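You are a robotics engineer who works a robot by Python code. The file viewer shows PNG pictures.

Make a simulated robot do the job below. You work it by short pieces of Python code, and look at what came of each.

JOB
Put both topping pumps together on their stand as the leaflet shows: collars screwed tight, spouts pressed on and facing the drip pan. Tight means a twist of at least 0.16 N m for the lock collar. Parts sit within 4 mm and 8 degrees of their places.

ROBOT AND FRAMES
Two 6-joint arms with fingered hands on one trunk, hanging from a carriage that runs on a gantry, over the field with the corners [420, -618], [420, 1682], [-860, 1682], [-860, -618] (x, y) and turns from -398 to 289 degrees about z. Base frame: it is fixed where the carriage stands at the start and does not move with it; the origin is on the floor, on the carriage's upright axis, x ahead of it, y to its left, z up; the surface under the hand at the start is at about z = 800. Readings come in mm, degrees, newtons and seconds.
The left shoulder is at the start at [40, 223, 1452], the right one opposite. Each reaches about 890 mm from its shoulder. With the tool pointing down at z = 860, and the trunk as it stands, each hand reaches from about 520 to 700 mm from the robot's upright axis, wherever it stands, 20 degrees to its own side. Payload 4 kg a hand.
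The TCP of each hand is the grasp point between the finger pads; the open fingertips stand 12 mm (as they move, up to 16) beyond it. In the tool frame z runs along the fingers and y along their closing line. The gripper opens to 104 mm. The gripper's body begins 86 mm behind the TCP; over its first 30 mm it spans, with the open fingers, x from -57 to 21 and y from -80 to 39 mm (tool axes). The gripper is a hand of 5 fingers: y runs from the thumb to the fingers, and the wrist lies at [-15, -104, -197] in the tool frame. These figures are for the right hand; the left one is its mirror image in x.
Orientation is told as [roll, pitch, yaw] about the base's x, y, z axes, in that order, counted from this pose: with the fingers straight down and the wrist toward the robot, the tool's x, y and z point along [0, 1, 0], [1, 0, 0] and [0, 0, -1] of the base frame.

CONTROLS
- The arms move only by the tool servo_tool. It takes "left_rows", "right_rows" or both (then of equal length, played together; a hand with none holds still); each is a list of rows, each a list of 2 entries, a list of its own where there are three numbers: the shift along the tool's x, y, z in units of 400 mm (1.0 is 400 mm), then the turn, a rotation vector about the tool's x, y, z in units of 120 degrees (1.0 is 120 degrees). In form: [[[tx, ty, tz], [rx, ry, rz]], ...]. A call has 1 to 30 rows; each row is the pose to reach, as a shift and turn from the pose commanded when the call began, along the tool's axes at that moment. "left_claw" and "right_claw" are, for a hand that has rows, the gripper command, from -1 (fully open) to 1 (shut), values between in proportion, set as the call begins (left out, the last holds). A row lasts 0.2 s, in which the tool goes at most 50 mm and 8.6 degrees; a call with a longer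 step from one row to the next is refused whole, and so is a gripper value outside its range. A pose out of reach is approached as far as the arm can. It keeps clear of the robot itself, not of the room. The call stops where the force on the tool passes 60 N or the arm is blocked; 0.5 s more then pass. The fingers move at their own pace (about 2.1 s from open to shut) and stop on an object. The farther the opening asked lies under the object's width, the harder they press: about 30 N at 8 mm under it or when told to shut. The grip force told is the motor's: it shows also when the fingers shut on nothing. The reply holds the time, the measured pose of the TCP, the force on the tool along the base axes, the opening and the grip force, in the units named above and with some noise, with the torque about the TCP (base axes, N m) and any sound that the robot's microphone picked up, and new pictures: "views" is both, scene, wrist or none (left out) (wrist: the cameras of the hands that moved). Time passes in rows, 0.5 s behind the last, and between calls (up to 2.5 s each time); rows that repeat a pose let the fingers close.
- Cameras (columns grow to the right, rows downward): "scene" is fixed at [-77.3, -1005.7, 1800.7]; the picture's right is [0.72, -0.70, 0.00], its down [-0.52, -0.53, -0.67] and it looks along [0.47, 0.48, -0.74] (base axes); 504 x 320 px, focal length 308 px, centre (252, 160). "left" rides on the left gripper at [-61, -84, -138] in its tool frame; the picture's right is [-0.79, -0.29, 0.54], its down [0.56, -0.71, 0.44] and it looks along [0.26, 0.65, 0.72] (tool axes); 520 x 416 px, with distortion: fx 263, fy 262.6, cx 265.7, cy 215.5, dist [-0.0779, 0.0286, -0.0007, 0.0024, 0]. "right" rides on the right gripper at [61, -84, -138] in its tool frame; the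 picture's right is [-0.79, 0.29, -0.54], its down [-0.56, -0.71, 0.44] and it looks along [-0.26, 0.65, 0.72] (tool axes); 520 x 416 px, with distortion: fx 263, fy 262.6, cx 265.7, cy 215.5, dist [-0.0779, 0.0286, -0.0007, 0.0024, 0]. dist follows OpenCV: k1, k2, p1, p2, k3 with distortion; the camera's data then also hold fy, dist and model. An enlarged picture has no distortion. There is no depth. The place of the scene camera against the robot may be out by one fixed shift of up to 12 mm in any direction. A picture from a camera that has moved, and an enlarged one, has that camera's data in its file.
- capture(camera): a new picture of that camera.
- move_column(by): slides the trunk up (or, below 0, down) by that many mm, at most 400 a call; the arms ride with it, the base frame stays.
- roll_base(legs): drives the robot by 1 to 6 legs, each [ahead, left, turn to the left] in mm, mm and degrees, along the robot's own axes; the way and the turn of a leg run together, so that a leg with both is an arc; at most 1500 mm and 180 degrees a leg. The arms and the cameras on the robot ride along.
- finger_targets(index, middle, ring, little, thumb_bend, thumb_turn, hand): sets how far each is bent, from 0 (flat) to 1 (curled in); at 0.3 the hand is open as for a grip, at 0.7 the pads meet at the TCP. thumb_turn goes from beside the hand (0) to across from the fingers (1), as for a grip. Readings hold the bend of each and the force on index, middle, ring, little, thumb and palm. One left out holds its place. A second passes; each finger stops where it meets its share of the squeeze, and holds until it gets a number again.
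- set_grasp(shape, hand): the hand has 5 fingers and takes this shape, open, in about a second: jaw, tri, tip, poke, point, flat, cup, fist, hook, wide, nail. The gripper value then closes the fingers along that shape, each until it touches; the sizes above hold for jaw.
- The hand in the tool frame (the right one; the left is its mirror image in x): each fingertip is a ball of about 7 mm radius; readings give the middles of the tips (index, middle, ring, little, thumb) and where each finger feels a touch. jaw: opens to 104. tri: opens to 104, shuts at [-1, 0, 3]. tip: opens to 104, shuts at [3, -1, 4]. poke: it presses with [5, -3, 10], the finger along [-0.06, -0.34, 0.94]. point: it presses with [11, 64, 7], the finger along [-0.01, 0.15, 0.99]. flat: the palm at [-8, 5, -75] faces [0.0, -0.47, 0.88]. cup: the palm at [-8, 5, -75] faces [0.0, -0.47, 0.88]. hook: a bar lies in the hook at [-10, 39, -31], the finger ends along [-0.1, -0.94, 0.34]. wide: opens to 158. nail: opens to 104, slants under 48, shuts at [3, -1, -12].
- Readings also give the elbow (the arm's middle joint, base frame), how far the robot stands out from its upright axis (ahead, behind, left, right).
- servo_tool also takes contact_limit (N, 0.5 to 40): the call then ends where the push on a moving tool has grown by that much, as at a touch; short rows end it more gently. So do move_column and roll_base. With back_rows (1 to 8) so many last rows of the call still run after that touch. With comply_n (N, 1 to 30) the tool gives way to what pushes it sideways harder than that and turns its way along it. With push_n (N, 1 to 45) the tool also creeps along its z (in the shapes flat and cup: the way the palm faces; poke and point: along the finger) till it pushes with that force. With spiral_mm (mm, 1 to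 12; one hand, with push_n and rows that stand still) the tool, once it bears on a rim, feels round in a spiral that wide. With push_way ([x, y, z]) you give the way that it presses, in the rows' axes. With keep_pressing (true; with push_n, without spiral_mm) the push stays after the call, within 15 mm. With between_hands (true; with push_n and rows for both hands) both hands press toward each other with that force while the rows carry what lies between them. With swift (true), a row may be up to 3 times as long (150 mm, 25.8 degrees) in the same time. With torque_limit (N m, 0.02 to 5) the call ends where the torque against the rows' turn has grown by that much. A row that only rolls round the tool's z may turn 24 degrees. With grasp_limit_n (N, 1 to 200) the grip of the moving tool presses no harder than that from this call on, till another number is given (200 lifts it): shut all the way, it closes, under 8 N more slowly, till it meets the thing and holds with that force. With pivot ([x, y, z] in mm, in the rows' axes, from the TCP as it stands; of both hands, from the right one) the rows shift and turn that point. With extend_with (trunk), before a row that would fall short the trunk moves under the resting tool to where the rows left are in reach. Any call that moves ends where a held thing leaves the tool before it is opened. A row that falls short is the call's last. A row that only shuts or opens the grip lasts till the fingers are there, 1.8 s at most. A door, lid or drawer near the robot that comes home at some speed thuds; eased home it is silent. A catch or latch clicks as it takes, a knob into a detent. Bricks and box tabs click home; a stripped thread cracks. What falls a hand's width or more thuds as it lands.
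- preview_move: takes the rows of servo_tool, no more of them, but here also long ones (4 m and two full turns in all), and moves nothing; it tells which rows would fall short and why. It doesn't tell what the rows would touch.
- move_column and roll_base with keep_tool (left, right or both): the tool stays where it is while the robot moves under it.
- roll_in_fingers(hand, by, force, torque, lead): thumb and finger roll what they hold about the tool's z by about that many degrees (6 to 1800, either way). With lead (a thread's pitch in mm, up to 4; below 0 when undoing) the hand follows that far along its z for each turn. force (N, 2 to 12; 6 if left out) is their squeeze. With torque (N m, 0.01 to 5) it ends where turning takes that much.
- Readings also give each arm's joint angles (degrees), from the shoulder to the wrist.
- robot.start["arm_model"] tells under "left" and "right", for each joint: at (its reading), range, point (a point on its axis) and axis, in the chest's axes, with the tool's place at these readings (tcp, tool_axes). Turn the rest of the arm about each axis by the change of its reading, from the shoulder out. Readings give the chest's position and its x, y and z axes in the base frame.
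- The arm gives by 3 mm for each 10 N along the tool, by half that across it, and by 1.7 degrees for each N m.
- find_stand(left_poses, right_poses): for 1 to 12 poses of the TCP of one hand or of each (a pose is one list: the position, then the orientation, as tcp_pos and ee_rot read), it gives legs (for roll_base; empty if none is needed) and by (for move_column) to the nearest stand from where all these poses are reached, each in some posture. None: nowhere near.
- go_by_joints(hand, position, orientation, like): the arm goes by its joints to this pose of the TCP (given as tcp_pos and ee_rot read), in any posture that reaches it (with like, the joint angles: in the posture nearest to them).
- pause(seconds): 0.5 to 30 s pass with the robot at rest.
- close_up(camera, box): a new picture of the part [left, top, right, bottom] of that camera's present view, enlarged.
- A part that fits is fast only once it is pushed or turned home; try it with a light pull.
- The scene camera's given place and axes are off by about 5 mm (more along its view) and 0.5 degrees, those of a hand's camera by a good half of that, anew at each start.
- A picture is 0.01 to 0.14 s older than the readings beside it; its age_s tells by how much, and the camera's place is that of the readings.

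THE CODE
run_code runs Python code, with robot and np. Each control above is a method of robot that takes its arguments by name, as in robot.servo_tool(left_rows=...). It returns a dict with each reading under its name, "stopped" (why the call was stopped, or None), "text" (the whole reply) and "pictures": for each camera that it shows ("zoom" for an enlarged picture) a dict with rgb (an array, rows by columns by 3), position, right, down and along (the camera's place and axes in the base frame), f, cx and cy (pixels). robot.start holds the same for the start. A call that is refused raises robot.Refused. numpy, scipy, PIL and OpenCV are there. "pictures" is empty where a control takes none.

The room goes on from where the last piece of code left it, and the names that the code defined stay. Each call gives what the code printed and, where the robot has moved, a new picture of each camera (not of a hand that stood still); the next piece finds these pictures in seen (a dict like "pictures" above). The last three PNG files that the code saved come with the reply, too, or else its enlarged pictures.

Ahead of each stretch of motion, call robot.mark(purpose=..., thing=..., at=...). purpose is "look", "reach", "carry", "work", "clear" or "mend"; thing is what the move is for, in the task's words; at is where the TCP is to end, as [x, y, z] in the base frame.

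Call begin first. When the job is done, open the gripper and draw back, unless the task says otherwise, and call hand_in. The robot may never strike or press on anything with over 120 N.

Request:
begin()

```text
The code runs in /workdir/runs/start0.
time: 0.0
left_tcp_pos: [592.1, 424.6, 1087.6]
left_ee_rot: [0.0, 0.0, 0.0]
left_contact_force: [0.5, 0.3, -0.3]
left_wrist_torque: [-0.03, 0.0, 0.0]
left_gripper_width: 103.8
left_gripper_force: 0.1
left_shape: jaw
left_bend: [0.3, 0.3, 0.3, 0.3, 0.3, 0.98]
left_finger forces: [0.0, 0.1, 0.1, 0.0, 0.1, 0.1]
left_fingertips: [[-10.8, 57.5, 3.1], [10.4, 59.6, 4.0], [30.5, 59.3, -0.2], [54.9, 55.3, -18.3], [-0.5, -58.4, 2.4]]
left_joint angles: [24.2, 24.6, 0.0, 90.7, 24.5, -77.9, 0.3]
left_elbow: [197.0, 367.3, 1181.1]
right_tcp_pos: [438.5, -458.8, 1096.9]
right_ee_rot: [0.0, 0.1, 0.0]
right_contact_force: [0.7, -0.9, -0.1]
right_wrist_torque: [0.05, -0.01, 0.02]
right_gripper_width: 103.6
right_gripper_force: 0.1
right_shape: jaw
right_bend: [0.3, 0.3, 0.3, 0.3, 0.3, 0.98]
right_finger forces: [0.1, 0.0, 0.1, 0.0, 0.0, 0.0]
right_fingertips: [[11.8, 57.7, 2.6], [-10.1, 58.6, 5.1], [-31.3, 59.3, 0.2], [-54.8, 54.8, -18.2], [-1.2, -59.2, 2.1]]
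right_joint angles: [-23.3, 72.3, 0.0, 120.5, 39.6, -47.7, 40.8]
right_elbow: [24.6, -549.9, 1345.5]
trunk travel left (down, up): [-705.0, 95.0]
robot x, y, heading: [0.4, 3.2, 0.1]
stands out: [668.0, 94.0, 487.0, 628.0]
chest position: [0.5, -0.1, 1453.1]
chest axes: [[1.0, 0.0, 0.0], [0.0, 1.0, 0.0], [0.0, 0.0, 1.0]]
at 0 s; pictures: scene, right, left
```

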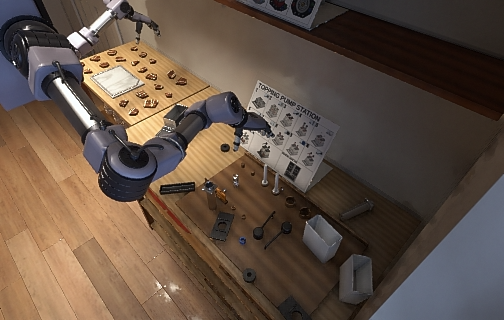

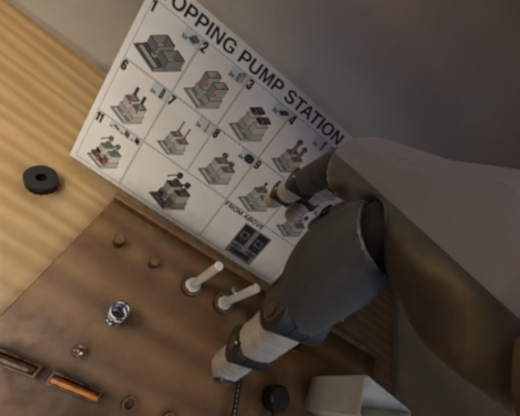

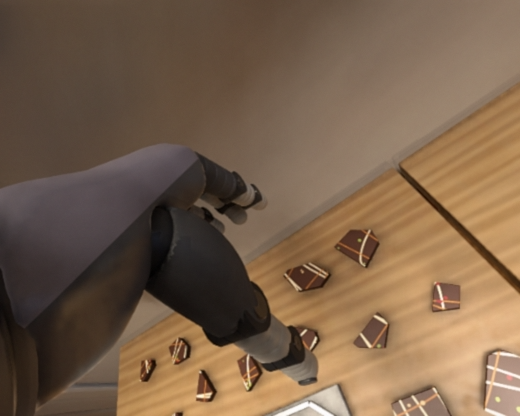

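```python
print(robot.start.keys())
for k,v in robot.start['pictures'].items():
    print(k,{a:b for a,b in v.items() if a!='rgb'})
r=robot.close_up(camera='scene',box=[235,75,345,195])
print(r['text'])
print(r['pictures']['zoom']['rgb'].shape)
r=robot.close_up(camera='scene',box=[150,130,390,320])
r=robot.close_up(camera='right',box=[60,0,350,290])
print(robot.start['arm_model'])
```

```text
dict_keys(['stopped', 'text', 'time', 'left_tcp_pos', 'left_ee_rot', 'left_contact_force', 'left_wrist_torque', 'left_gripper_width', 'left_gripper_force', 'left_shape', 'left_bend', 'left_finger forces', 'left_fingertips', 'left_joint angles', 'left_elbow', 'right_tcp_pos', 'right_ee_rot', 'right_contact_force', 'right_wrist_torque', 'right_gripper_width', 'right_gripper_force', 'right_shape', 'right_bend', 'right_finger forces', 'right_fingertips', 'right_joint angles', 'right_elbow', 'trunk travel left (down, up)', 'robot x, y, heading', 'stands out', 'chest position', 'chest axes', 'pictures', 'arm_model'])
scene {'position': array([  -77.3, -1005.7,  1800.7]), 'right': array([ 0.7175, -0.6965,  0.    ]), 'down': array([-0.5155, -0.5311, -0.6725]), 'along': array([ 0.4684,  0.4825, -0.7401]), 'f': 307.8, 'cx': 252.0, 'cy': 160.0, 'age_s': 0.095}
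right {'position': array([ 353.3, -397.4, 1234.4]), 'right': array([ 0.2896, -0.7883,  0.5428]), 'down': array([-0.7046, -0.5594, -0.4366]), 'along': array([ 0.6479, -0.256 , -0.7174]), 'f': 263.0, 'cx': 265.7, 'cy': 215.5, 'fy': 262.6, 'dist': array([-0.0779,  0.0286, -0.0007,  0.0024,  0.    ]), 'model': 'radial', 'age_s': 0.041}
left {'position': array([ 508.4,  363.7, 1225.4]), 'right': array([-0.2883, -0.7896, -0.5418]), 'down': array([-0.7058,  0.5575, -0.437 ]), 'along': array([ 0.647 ,  0.2564, -0.718 ]), 'f': 263.0, 'cx': 265.7, 'cy': 215.5, 'fy': 262.6, 'dist': array([-0.0779,  0.0286, -0.0007,  0.0024,  0.    ]), 'model': 'radial', 'age_s': 0.049}
2.67 times; it has an f, cx and cy of its own
(320, 504, 3)
{'left': {'at': [24.22, 24.58, 0.0, 90.73, 24.52, -77.88, 0.31], 'range': [[-66.0, 170.0], [-23.0, 147.0], [0.0, 0.0], [2.0, 144.0], [-164.0, 164.0], [-115.0, 115.0], [-172.0, 172.0]], 'point': [[40.0, 152.4, 0.0], [40.0, 223.0, 0.0], [78.5, 265.9, -85.6], [196.0, 366.1, -273.0], [297.3, 378.2, -256.3], [488.1, 439.7, -167.7], [521.2, 439.7, -211.7]], 'axis': [[0.0, -1.0, 0.0], [0.912, 0.0, 0.4102], [0.0, 0.0, 0.0], [0.1707, -0.9094, -0.3794], [-0.9072, 0.0053, -0.4207], [-0.0043, -1.0, -0.0032], [-0.6018, 0.0001, 0.7986]], 'slides': [False, False, False, False, False, False, False], 'tcp': [592.5, 424.7, -365.0], 'tool_axes': [[0.0, 1.0, -0.0001], [1.0, 0.0, 0.0], [0.0, -0.0001, -1.0]]}, 'right': {'at': [-23.34, 72.35, 0.0, 120.48, 39.59, -47.69, 40.8], 'range': [[-66.0, 170.0], [-23.0, 147.0], [0.0, 0.0], [2.0, 144.0], [-164.0, 164.0], [-115.0, 115.0], [-172.0, 172.0]], 'point': [[40.0, -152.3, 0.0], [40.0, -223.0, 0.0], [27.6, -321.4, -28.7], [26.4, -550.9, -107.8], [121.6, -528.0, -140.9], [333.3, -473.8, -158.4], [366.4, -473.8, -202.3]], 'axis': [[0.0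, -1.0, 0.0], [-0.9181, 0.0, 0.3962], [0.0, 0.0, 0.0], [0.3776, -0.3032, 0.8749], [0.8522, 0.4834, -0.2002], [0.5218, -0.757, 0.3932], [0.6022, 0.0003, -0.7984]], 'slides': [False, False, False, False, False, False, False], 'tcp': [437.8, -458.8, -355.6], 'tool_axes': [[-0.0002, 1.0, 0.0003], [1.0, 0.0002, 0.0004], [0.0004, 0.0003, -1.0]]}}
at 0 s; pictures: 002_zoom.png, 003_zoom.png, 004_zoom.png
```

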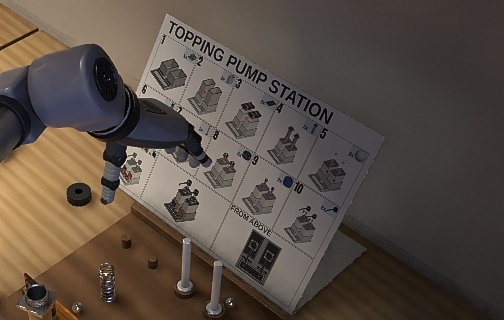

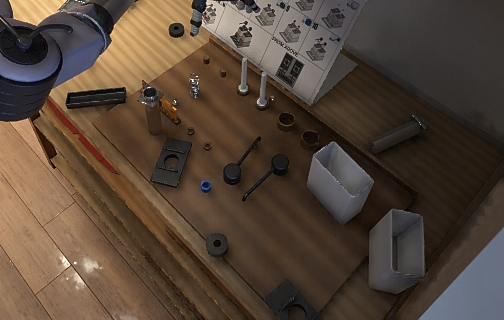

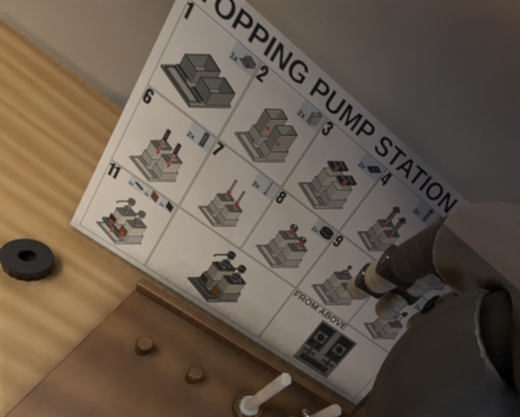

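```python
from PIL import Image
import cv2
def zoom(cam,box):
    r=robot.close_up(camera=cam,box=[float(b) for b in box]); return r['pictures']['zoom']
def save(im,name,s=1):
    im=np.asarray(im)
    if s!=1: im=cv2.resize(im,None,fx=s,fy=s,interpolation=cv2.INTER_CUBIC)
    Image.fromarray(im).save(name)
def mosaic(cam,box,Z=6):
    # returns a pseudo picture of box at zoom Z
    W,H=(504,320) if cam=='scene' else (520,416)
    w,h=W/Z,H/Z
    l,t,r_,b=box
    nx=int(np.ceil((r_-l)/w)); ny=int(np.ceil((b-t)/h))
    ps=[]
    for j in range(ny):
        for i in range(nx):
            x0=min(l+i*w,W-w); y0=min(t+j*h,H-h)
            ps.append(zoom(cam,[x0,y0,x0+w,y0+h]))
    return ps
p=zoom('right',[120,0,207,69])
print({a:b for a,b in p.items() if a!='rgb'},p['rgb'].shape)
save(p['rgb'],'a.png',2)
p=zoom('right',[175,45,262,115]); save(p['rgb'],'b.png',2)
p=zoom('right',[220,80,307,150]); save(p['rgb'],'c.png',2)
```

```text
{'position': array([ 353.3, -397.4, 1234.4]), 'right': array([ 0.2896, -0.7883,  0.5428]), 'down': array([-0.7046, -0.5594, -0.4366]), 'along': array([ 0.6479, -0.256 , -0.7174]), 'f': 1425.0, 'cx': 842.5, 'cy': 1233.1, 'age_s': 0.041} (417, 520, 3)
at 0 s; pictures: a.png, b.png, c.png
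```

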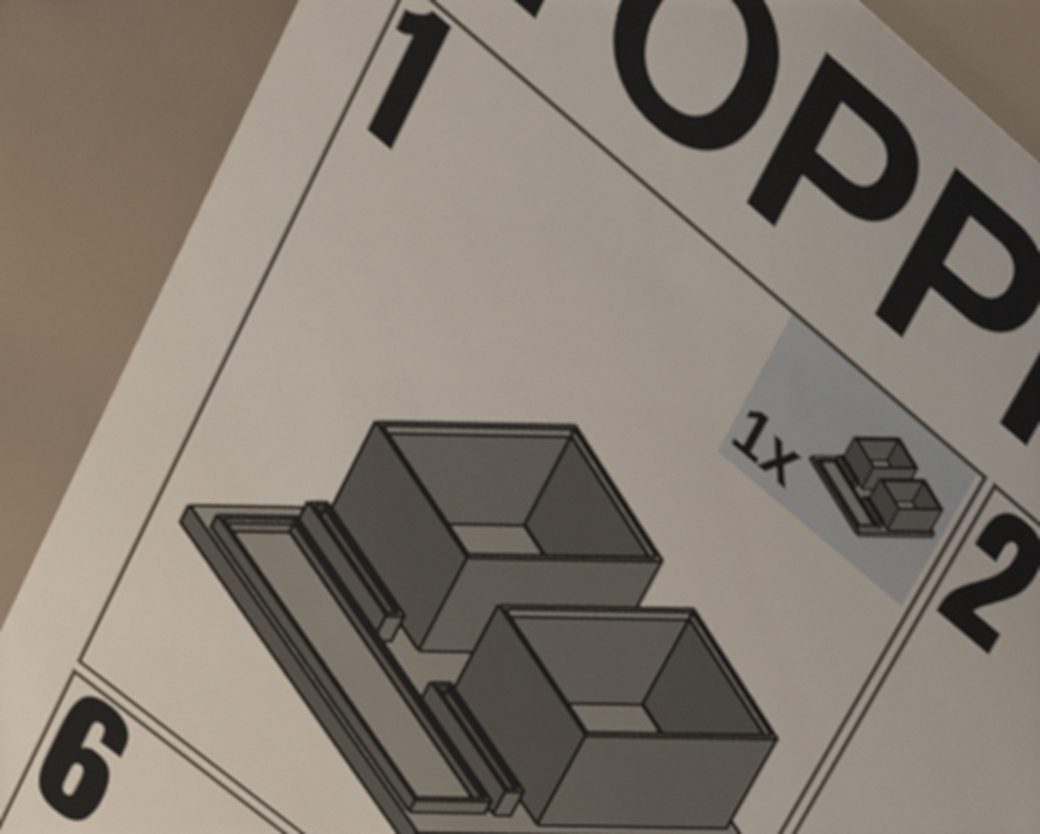

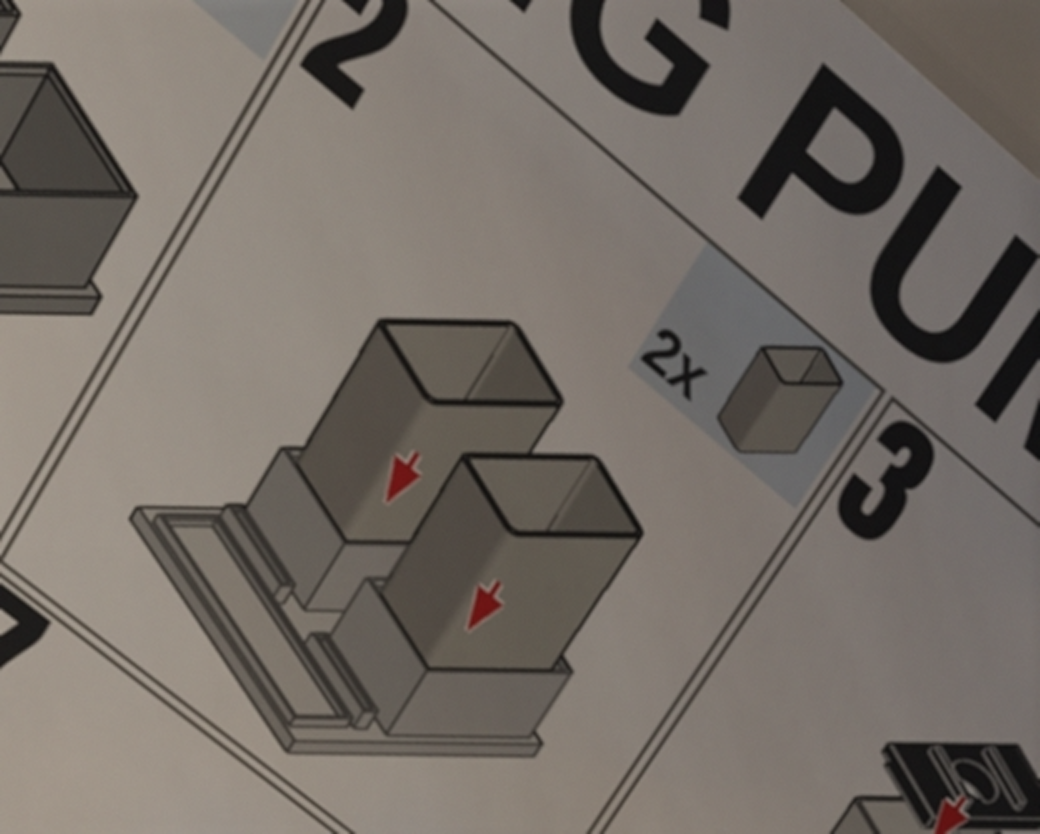

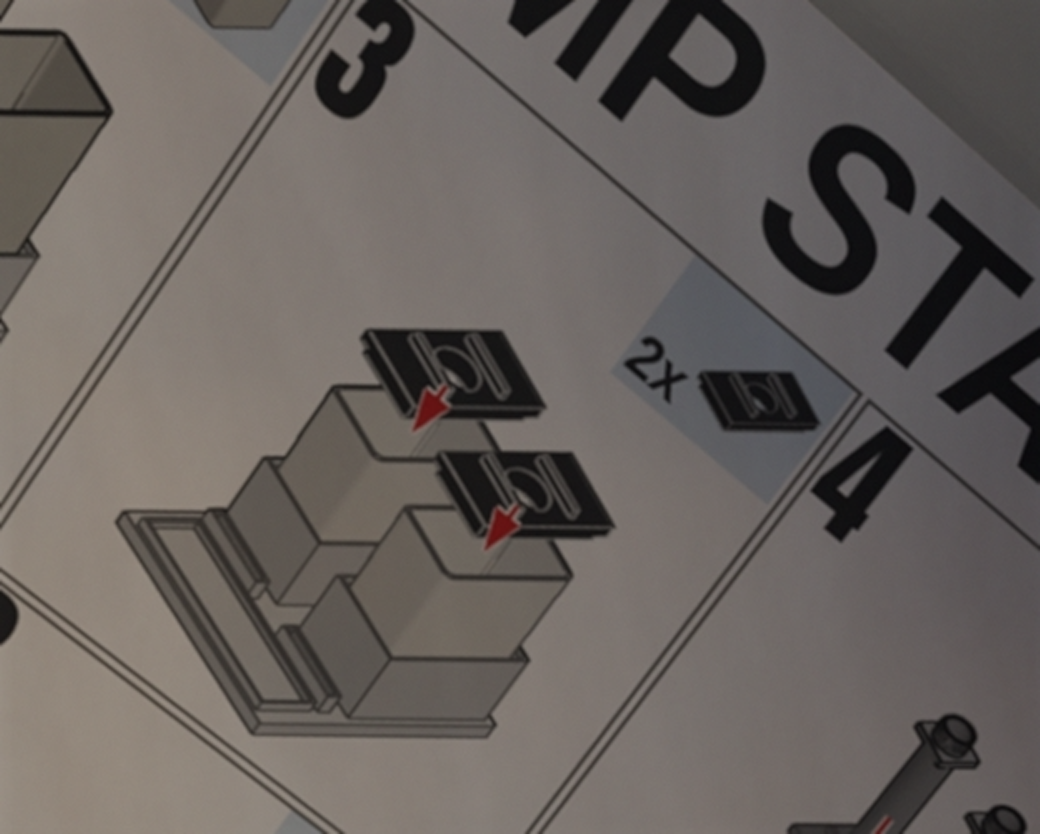

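```python
def bright(im,g=0.7):
    im=im.astype(float); im=im/np.percentile(im,99.5); return (np.clip(im,0,1)**g*255).astype(np.uint8)
def zc(cam,cx,cy,Z=6):
    W,H=(504,320) if cam=='scene' else (520,416)
    w,h=W/Z,H/Z
    x0=np.clip(cx-w/2,0,W-w); y0=np.clip(cy-h/2,0,H-h)
    return zoom(cam,[x0,y0,x0+w,y0+h])
save(bright(zc('right',135,100)['rgb']),'a.png',2)
save(bright(zc('right',180,135)['rgb']),'b.png',2)
save(bright(zc('right',222,165)['rgb']),'c.png',2)
```

```text
at 0 s; pictures: a.png, b.png, c.png
```

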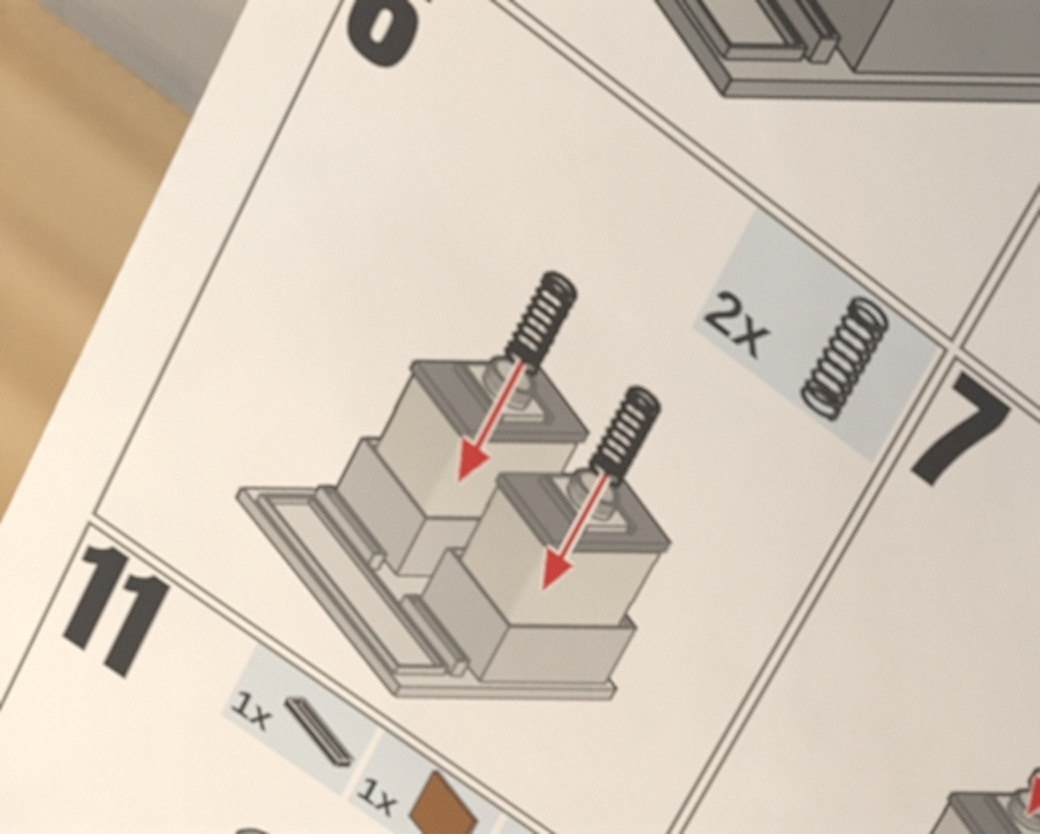

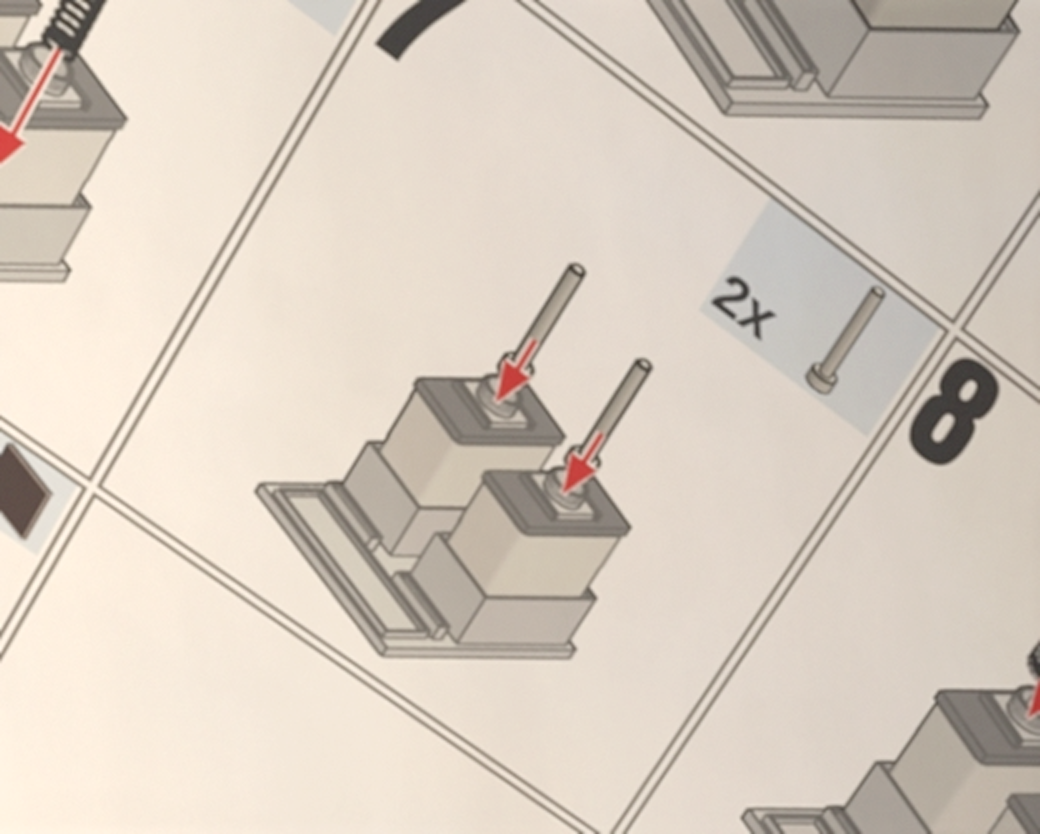

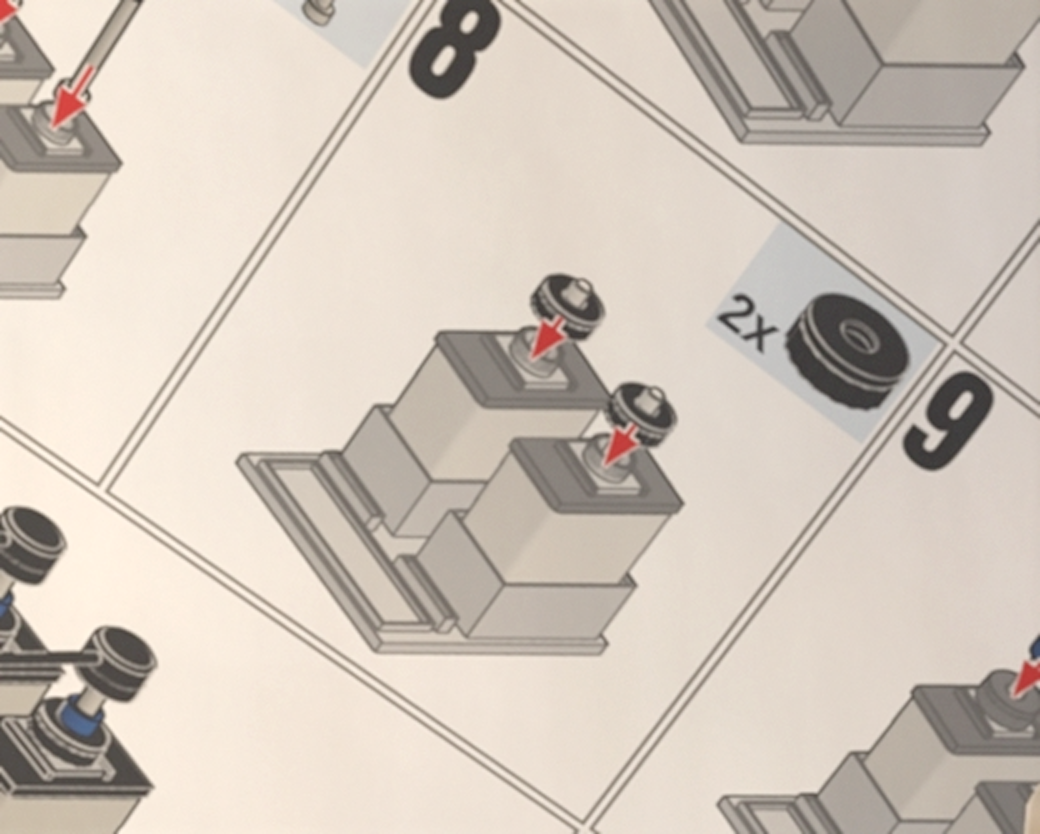

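```python
save(bright(zc('right',112,148)['rgb']),'a.png',2)
save(bright(zc('right',175,192)['rgb']),'b.png',2)
save(bright(zc('right',248,238)['rgb']),'c.png',2)
```

```text
at 0 s; pictures: a.png, b.png, c.png
```

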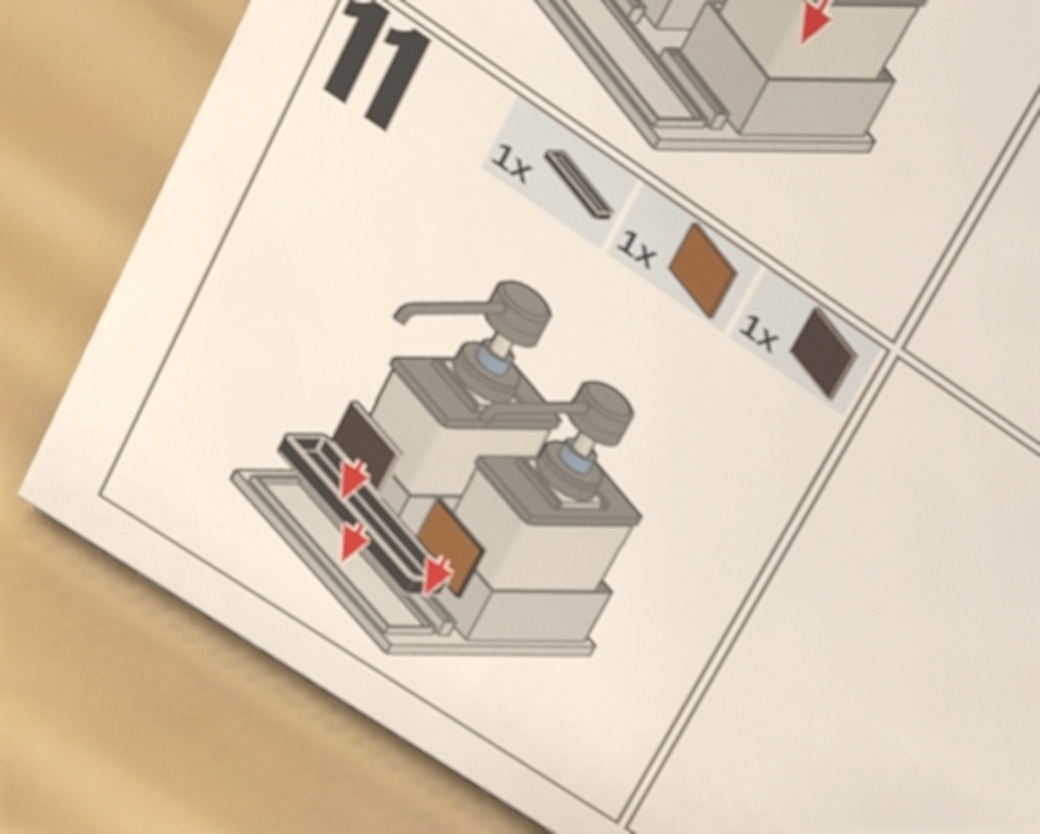

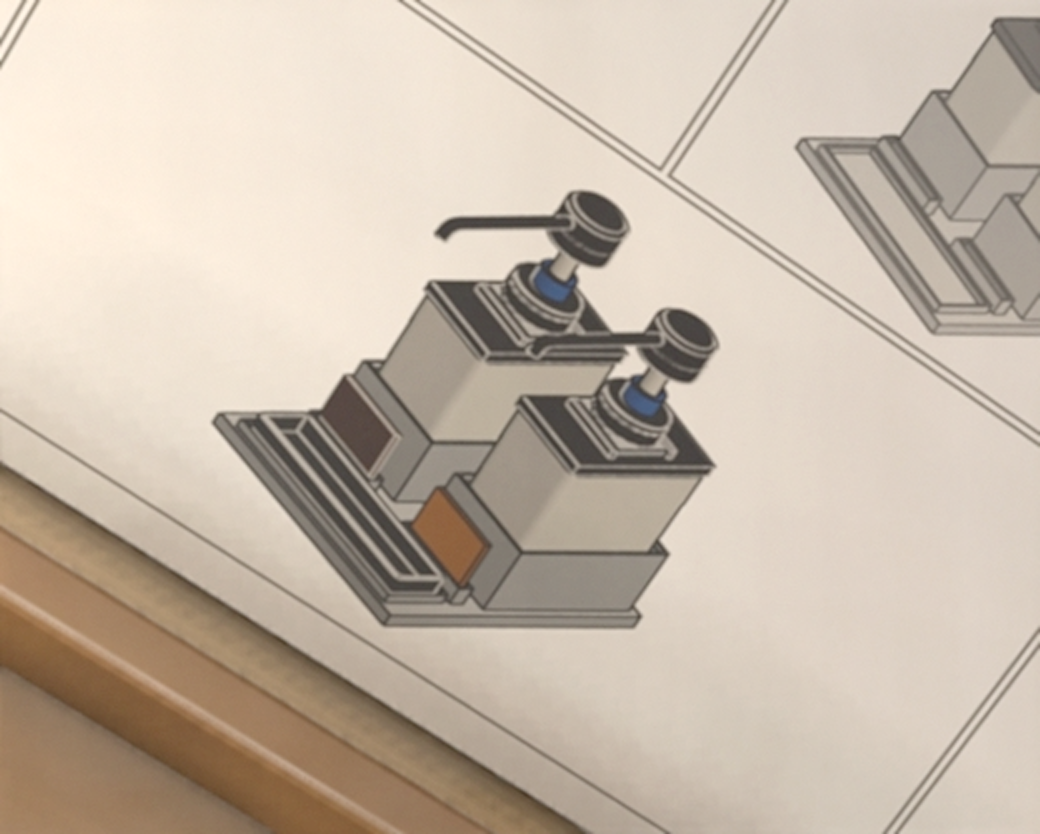

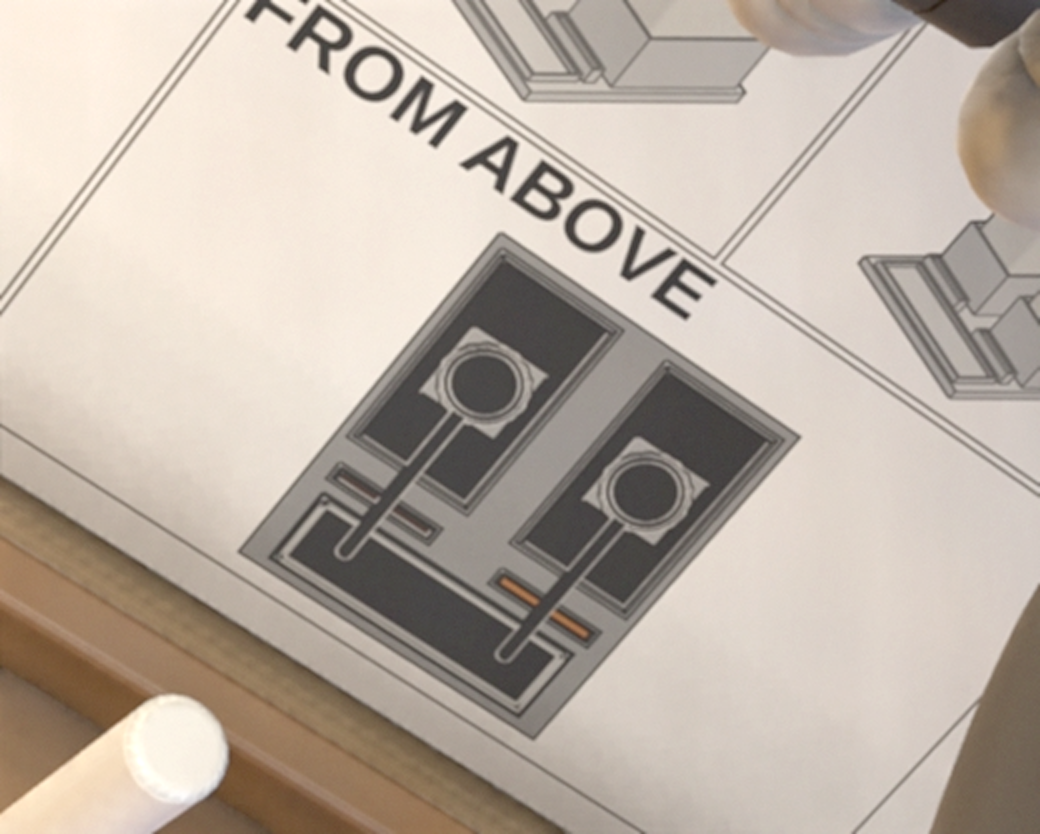

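```python
save(bright(zc('scene',312,135)['rgb']),'a.png',2)
save(bright(zc('scene',305,160)['rgb']),'b.png',2)
save(bright(zc('right',290,165)['rgb']),'c.png',2)
```

```text
at 0 s; pictures: a.png, b.png, c.png
```

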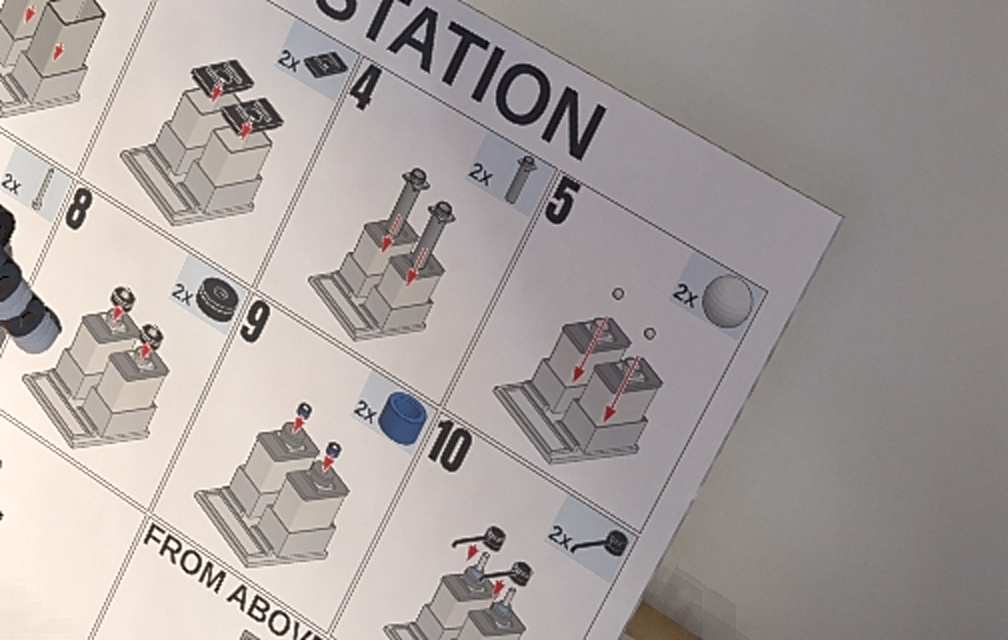

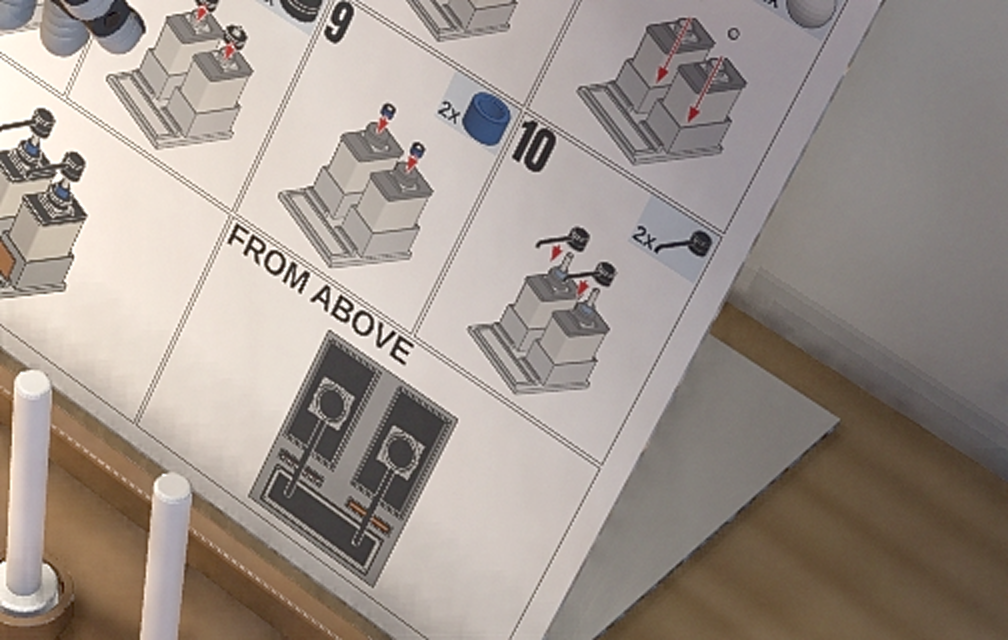

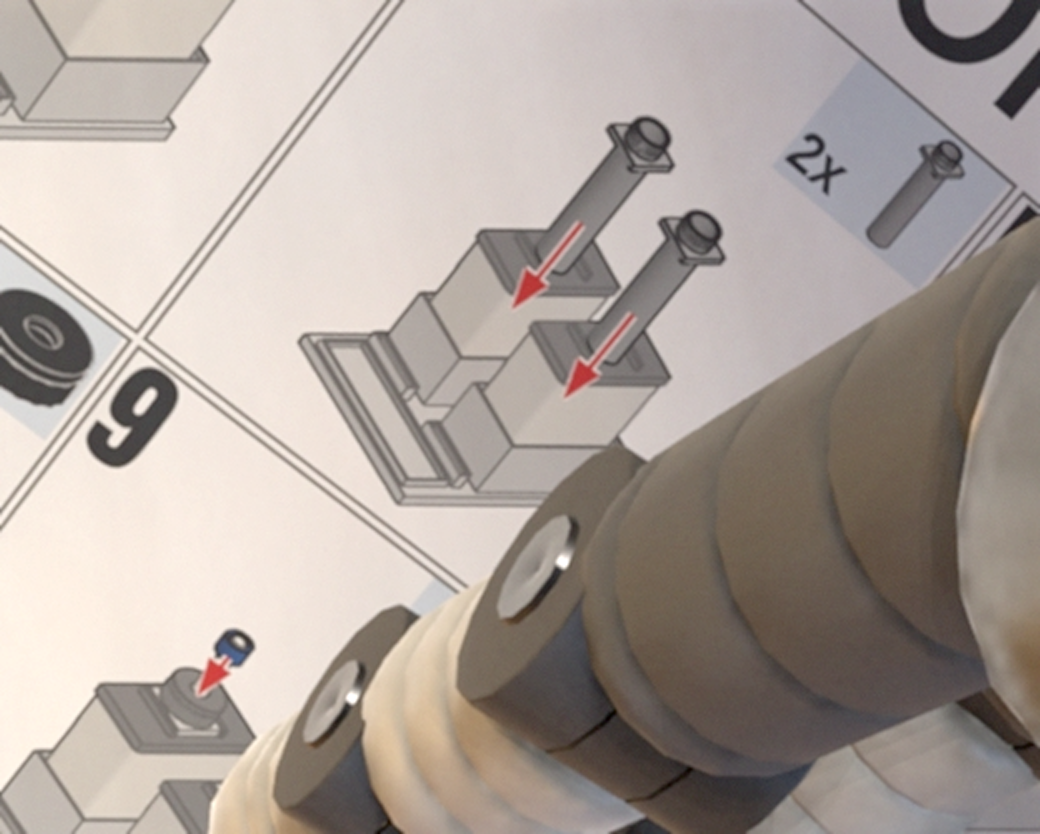

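```python
def big(cam,box,Z=4):
    W,H=(504,320) if cam=='scene' else (520,416)
    w,h=W/Z,H/Z
    l,t,r_,b=box
    nx=int(np.ceil((r_-l)/w)); ny=int(np.ceil((b-t)/h))
    out=np.zeros((ny*H,nx*W,3),np.uint8)
    for j in range(ny):
        for i in range(nx):
            x0=l+i*w; y0=t+j*h
            p=zoom(cam,[x0,y0,x0+w,y0+h])
            im=p['rgb'][:H,:W]
            out[j*H:j*H+im.shape[0],i*W:i*W+im.shape[1]]=im
            if i==0 and j==0: P={k:v for k,v in p.items() if k!='rgb'}
    P['rgb']=out
    return P
S1=big('scene',[140,107,392,320],Z=6)
print({k:v for k,v in S1.items() if k!='rgb'},S1['rgb'].shape)
save(bright(S1['rgb']),'a.png')
S0=big('scene',[0,0,504,320],Z=3)
save(bright(S0['rgb']),'b.png')
```

```text
Traceback (most recent call last):
  File "code6", line 16, in <module>
    S1=big('scene',[140,107,392,320],Z=6)
  File "code6", line 10, in big
    p=zoom(cam,[x0,y0,x0+w,y0+h])
  File "code2", line 4, in zoom
    r=robot.close_up(camera=cam,box=[float(b) for b in box]); return r['pictures']['zoom']
Refused: 320.3333333333333 is not a number from 0 to 320
at 0 s; pictures: 023_zoom.png, 024_zoom.png, 025_zoom.png
```

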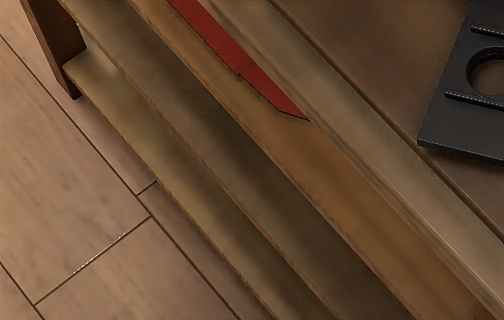

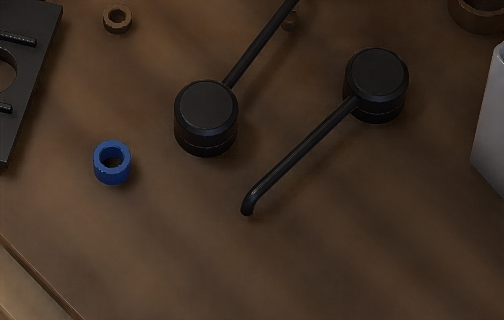

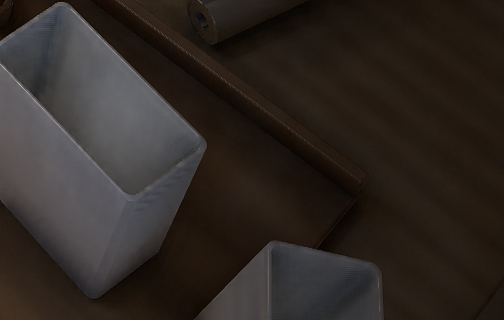

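```python
def big(cam,box,Z=4):
    W,H=(504,320) if cam=='scene' else (520,416)
    w,h=W/Z,H/Z
    l,t,r_,b=box
    nx=int(np.ceil((r_-l)/w-1e-6)); ny=int(np.ceil((b-t)/h-1e-6))
    l=min(l,W-nx*w); t=min(t,H-ny*h)
    out=np.zeros((ny*H,nx*W,3),np.uint8)
    for j in range(ny):
        for i in range(nx):
            x0=max(0,l+i*w); y0=max(0,t+j*h)
            p=zoom(cam,[x0,y0,min(W,x0+w),min(H,y0+h)])
            im=p['rgb'][:H,:W]
            out[j*H:j*H+im.shape[0],i*W:i*W+im.shape[1]]=im
            if i==0 and j==0: P={k:v for k,v in p.items() if k!='rgb'}
    P['rgb']=out
    return P
S1=big('scene',[140,107,392,320],Z=6)
print({k:v for k,v in S1.items() if k!='rgb'},S1['rgb'].shape)
save(bright(S1['rgb'],0.6),'a.png')
S0=big('scene',[0,0,504,320],Z=3)
save(bright(S0['rgb']),'b.png')
```

```text
{'position': array([  -77.3, -1005.7,  1800.7]), 'right': array([ 0.7175, -0.6965,  0.    ]), 'down': array([-0.5155, -0.5311, -0.6725]), 'along': array([ 0.4684,  0.4825, -0.7401]), 'f': 1846.6, 'cx': 672.0, 'cy': 319.9, 'age_s': 0.095} (1280, 1512, 3)
at 0 s; pictures: a.png, b.png
```

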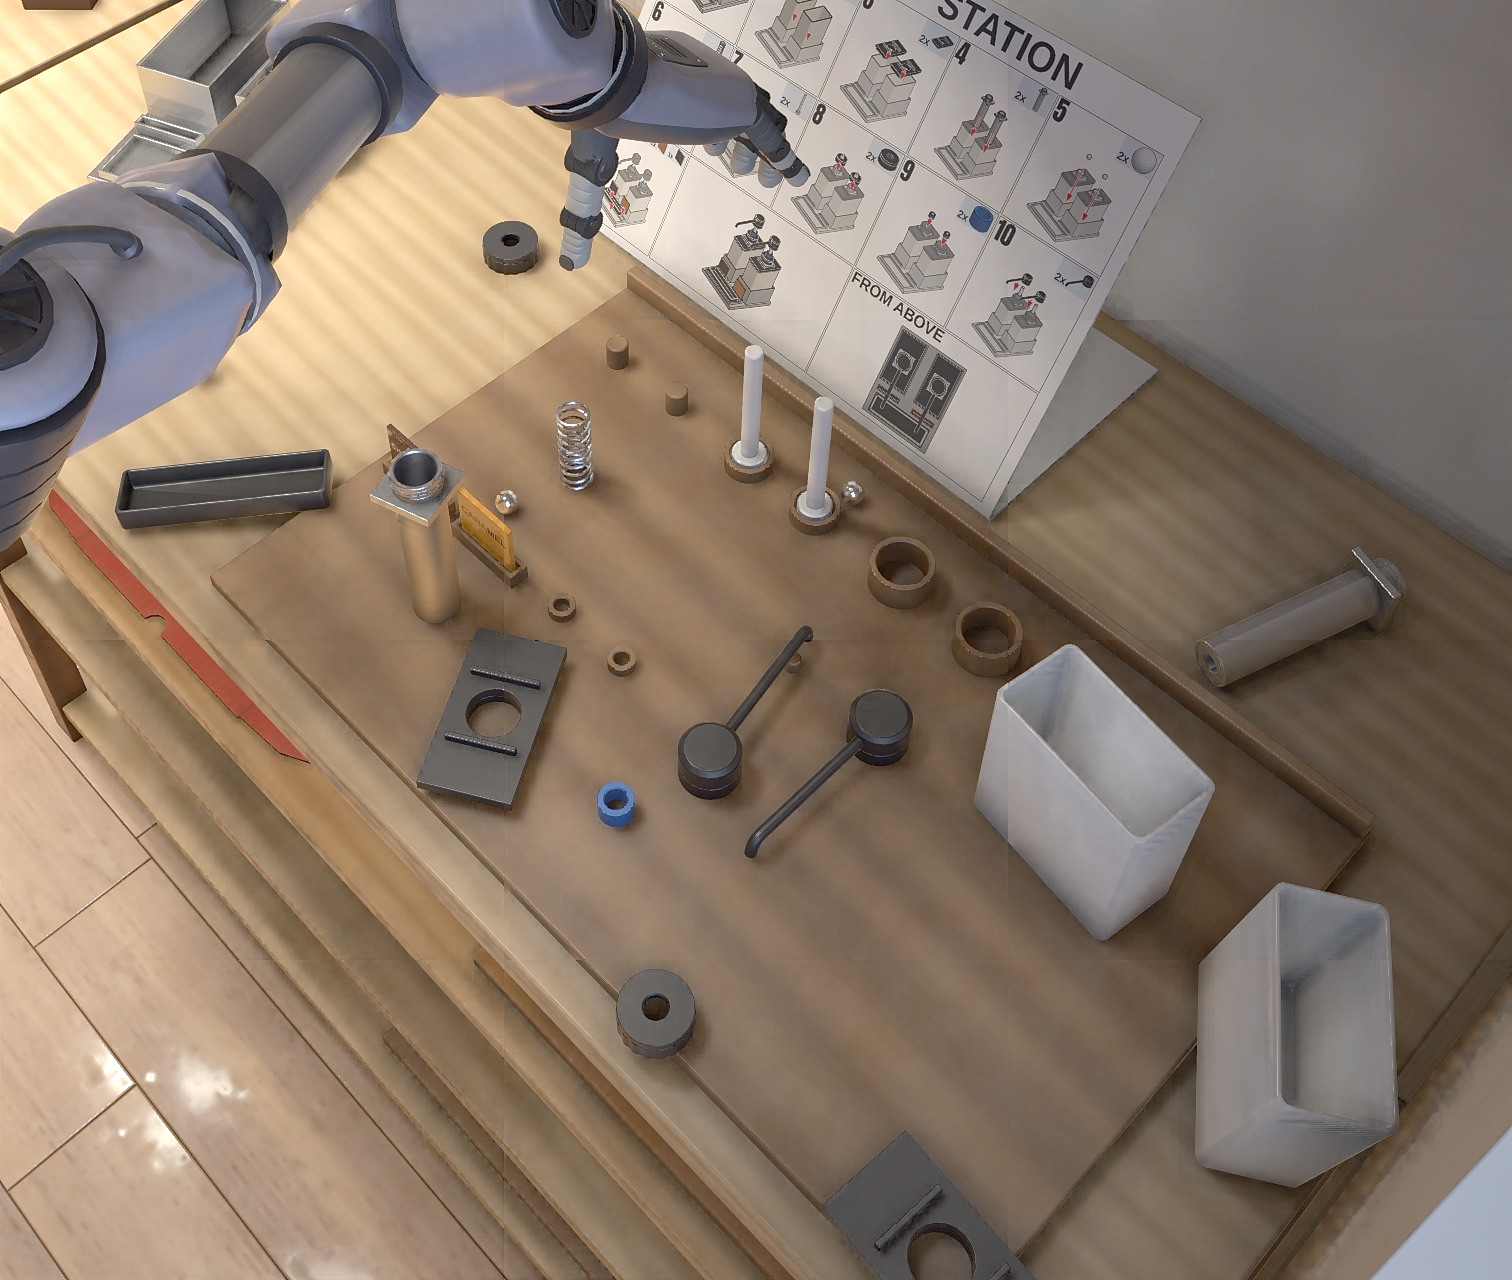

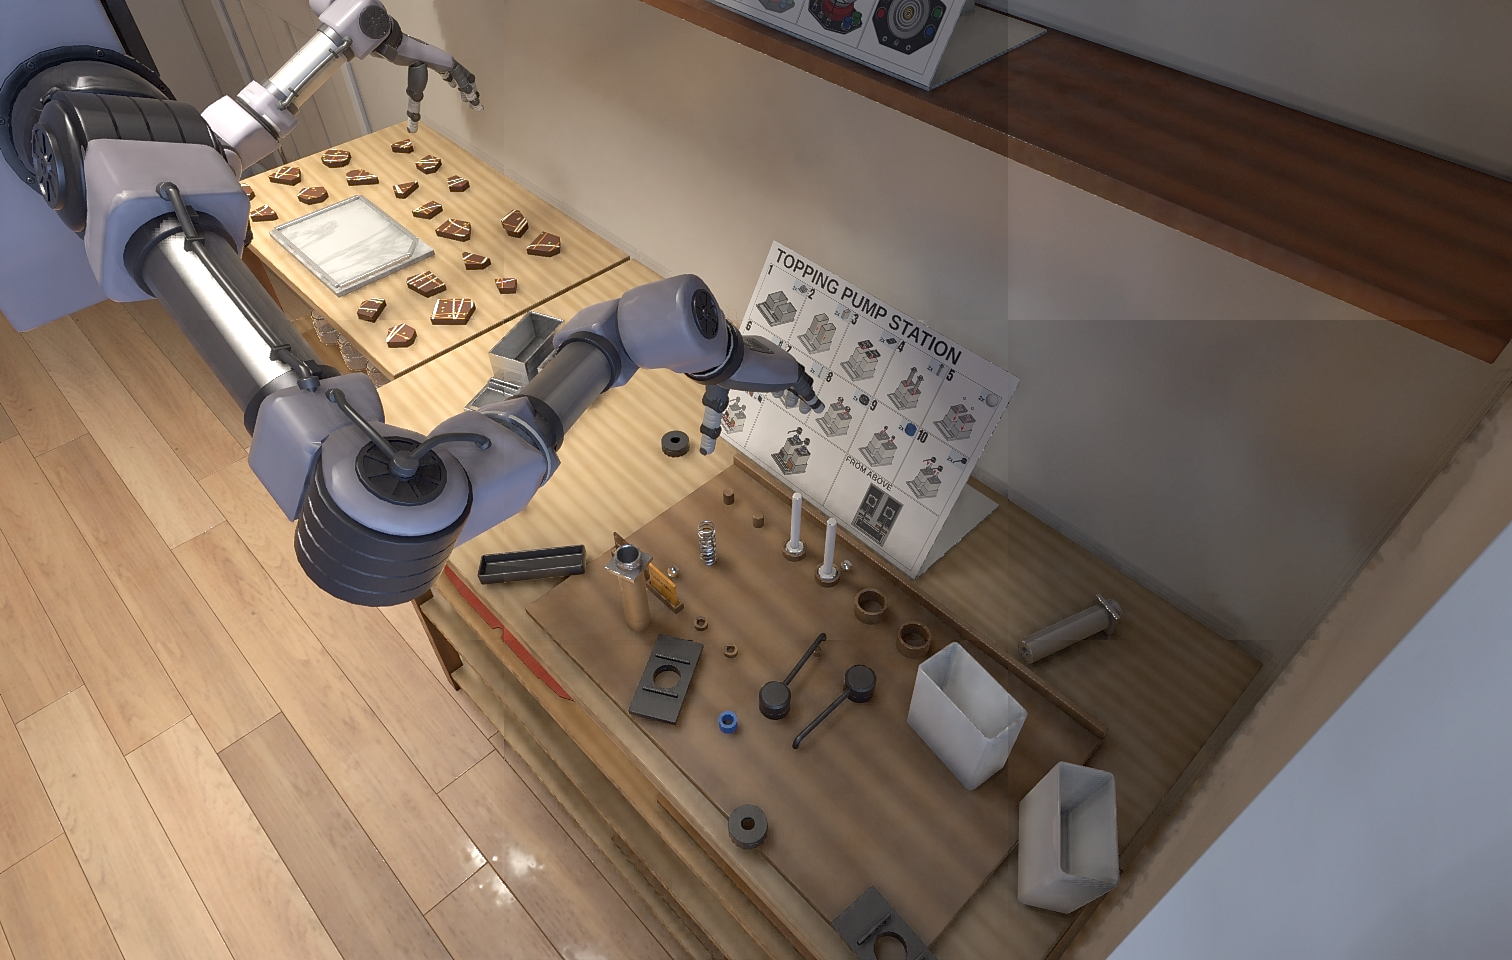

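```python
def ray(P,u,v):
    if 'dist' in P and P['dist'] is not None:
        K=np.array([[P['f'],0,P['cx']],[0,P.get('fy',P['f']),P['cy']],[0,0,1]])
        x,y=cv2.undistortPoints(np.array([[[u,v]]],float),K,np.array(P['dist']))[0,0]
    else:
        x=(u-P['cx'])/P['f']; y=(v-P['cy'])/P['f']
    d=np.array(P['along'])+x*np.array(P['right'])+y*np.array(P['down'])
    return np.array(P['position'],float),d/np.linalg.norm(d)
def onz(P,u,v,z):
    o,d=ray(P,u,v); return o+d*(z-o[2])/d[2]
def proj(P,X):
    X=np.atleast_2d(np.array(X,float))-P['position']
    c=np.stack([X@P['right'],X@P['down'],X@P['along']],1)
    if 'dist' in P and P['dist'] is not None:
        K=np.array([[P['f'],0,P['cx']],[0,P.get('fy',P['f']),P['cy']],[0,0,1]])
        uv=cv2.projectPoints(c,np.zeros(3),np.zeros(3),K,np.array(P['dist']))[0][:,0]
    else:
        uv=np.stack([P['cx']+P['f']*c[:,0]/c[:,2],P['cy']+P['f']*c[:,1]/c[:,2]],1)
    return uv[0] if len(uv)==1 else uv
def tri(*obs):
    A=np.zeros((3,3));b=np.zeros(3);R=[]
    for P,u,v in obs:
        o,d=ray(P,u,v); M=np.eye(3)-np.outer(d,d); A+=M; b+=M@o; R.append((o,M))
    X=np.linalg.solve(A,b)
    return X,[round(float(np.linalg.norm(M@(X-o))),1) for o,M in R]
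np.set_printoptions(precision=1,suppress=True,linewidth=160)
for n,(u,v) in dict(stand_c=(90,178),collar1=(510,255),pan_l=(125,520),pan_r=(328,500),spring=(577,482),barrelA=(437,610),ball1=(505,505),ball2=(852,496),pist1=(749,470),pist2=(814,520),lidA=(493,722),blue=(615,815),sp1=(710,780),sp2=(880,748),collar2=(655,1030),lidB=(940,1260),jarA1=(977,803),jarA2=(1103,938),jarB1=(1198,1160),jarB2=(1296,1186),barB1=(1212,675),barB2=(1390,595),leaf1=(992,519),leaf2=(1157,371),tray1=(212,580),tray2=(628,290),tray3=(1370,840)).items():
    print(n,onz(S1,u,v,800))
for n,(u,v) in dict(tab1=(630,260),tab2=(1262,660),tab3=(380,390),tab4=(415,598)).items():
    print(n,onz(S0,u,v,800))
L=big('left',[0,0,520,416],Z=2); save(bright(L['rgb']),'a.png')
Rr=big('right',[0,0,520,416],Z=3); save(bright(Rr['rgb']),'b.png')
```

```text
stand_c [332.4  74.1 800. ]
collar1 [ 514.3 -220.4  800. ]
pan_l [ 168.9 -228.7  800. ]
pan_r [ 276.  -309.6  800. ]
spring [ 406.4 -415.   800. ]
barrelA [ 273.1 -428.6  800. ]
ball1 [ 358.7 -395.7  800. ]
ball2 [ 531.4 -552.8  800. ]
pist1 [ 497.4 -489.1  800. ]
pist2 [ 498.4 -548.6  800. ]
lidA [ 246.2 -515.4  800. ]
blue [ 257.6 -612.6  800. ]
sp1 [ 313.8 -635.4  800. ]
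sp2 [ 402.6 -692.   800. ]
collar2 [ 186.8 -720.5  800. ]
lidB [ 209.4 -903.1  800. ]
jarA1 [ 416.5 -756.1  800. ]
jarA2 [ 403.1 -858.3  800. ]
jarB1 [ 342.  -965.1  800. ]
jarB2 [  367.4 -1007.6   800. ]
barB1 [ 589.2 -802.3  800. ]
barB2 [ 721.3 -847.8  800. ]
leaf1 [ 584.2 -630.7  800. ]
leaf2 [ 770.2 -630.   800. ]
tray1 [ 182.9 -309.   800. ]
tray2 [ 553.5 -309.   800. ]
tray3 [ 562.6 -930.7  800. ]
tab1 [774.2 209.1 800. ]
tab2 [  797.1 -1009.3   800. ]
tab3 [258.7 207.4 800. ]
tab4 [  89.3 -192.1  800. ]
at 0 s; pictures: a.png, b.png
```

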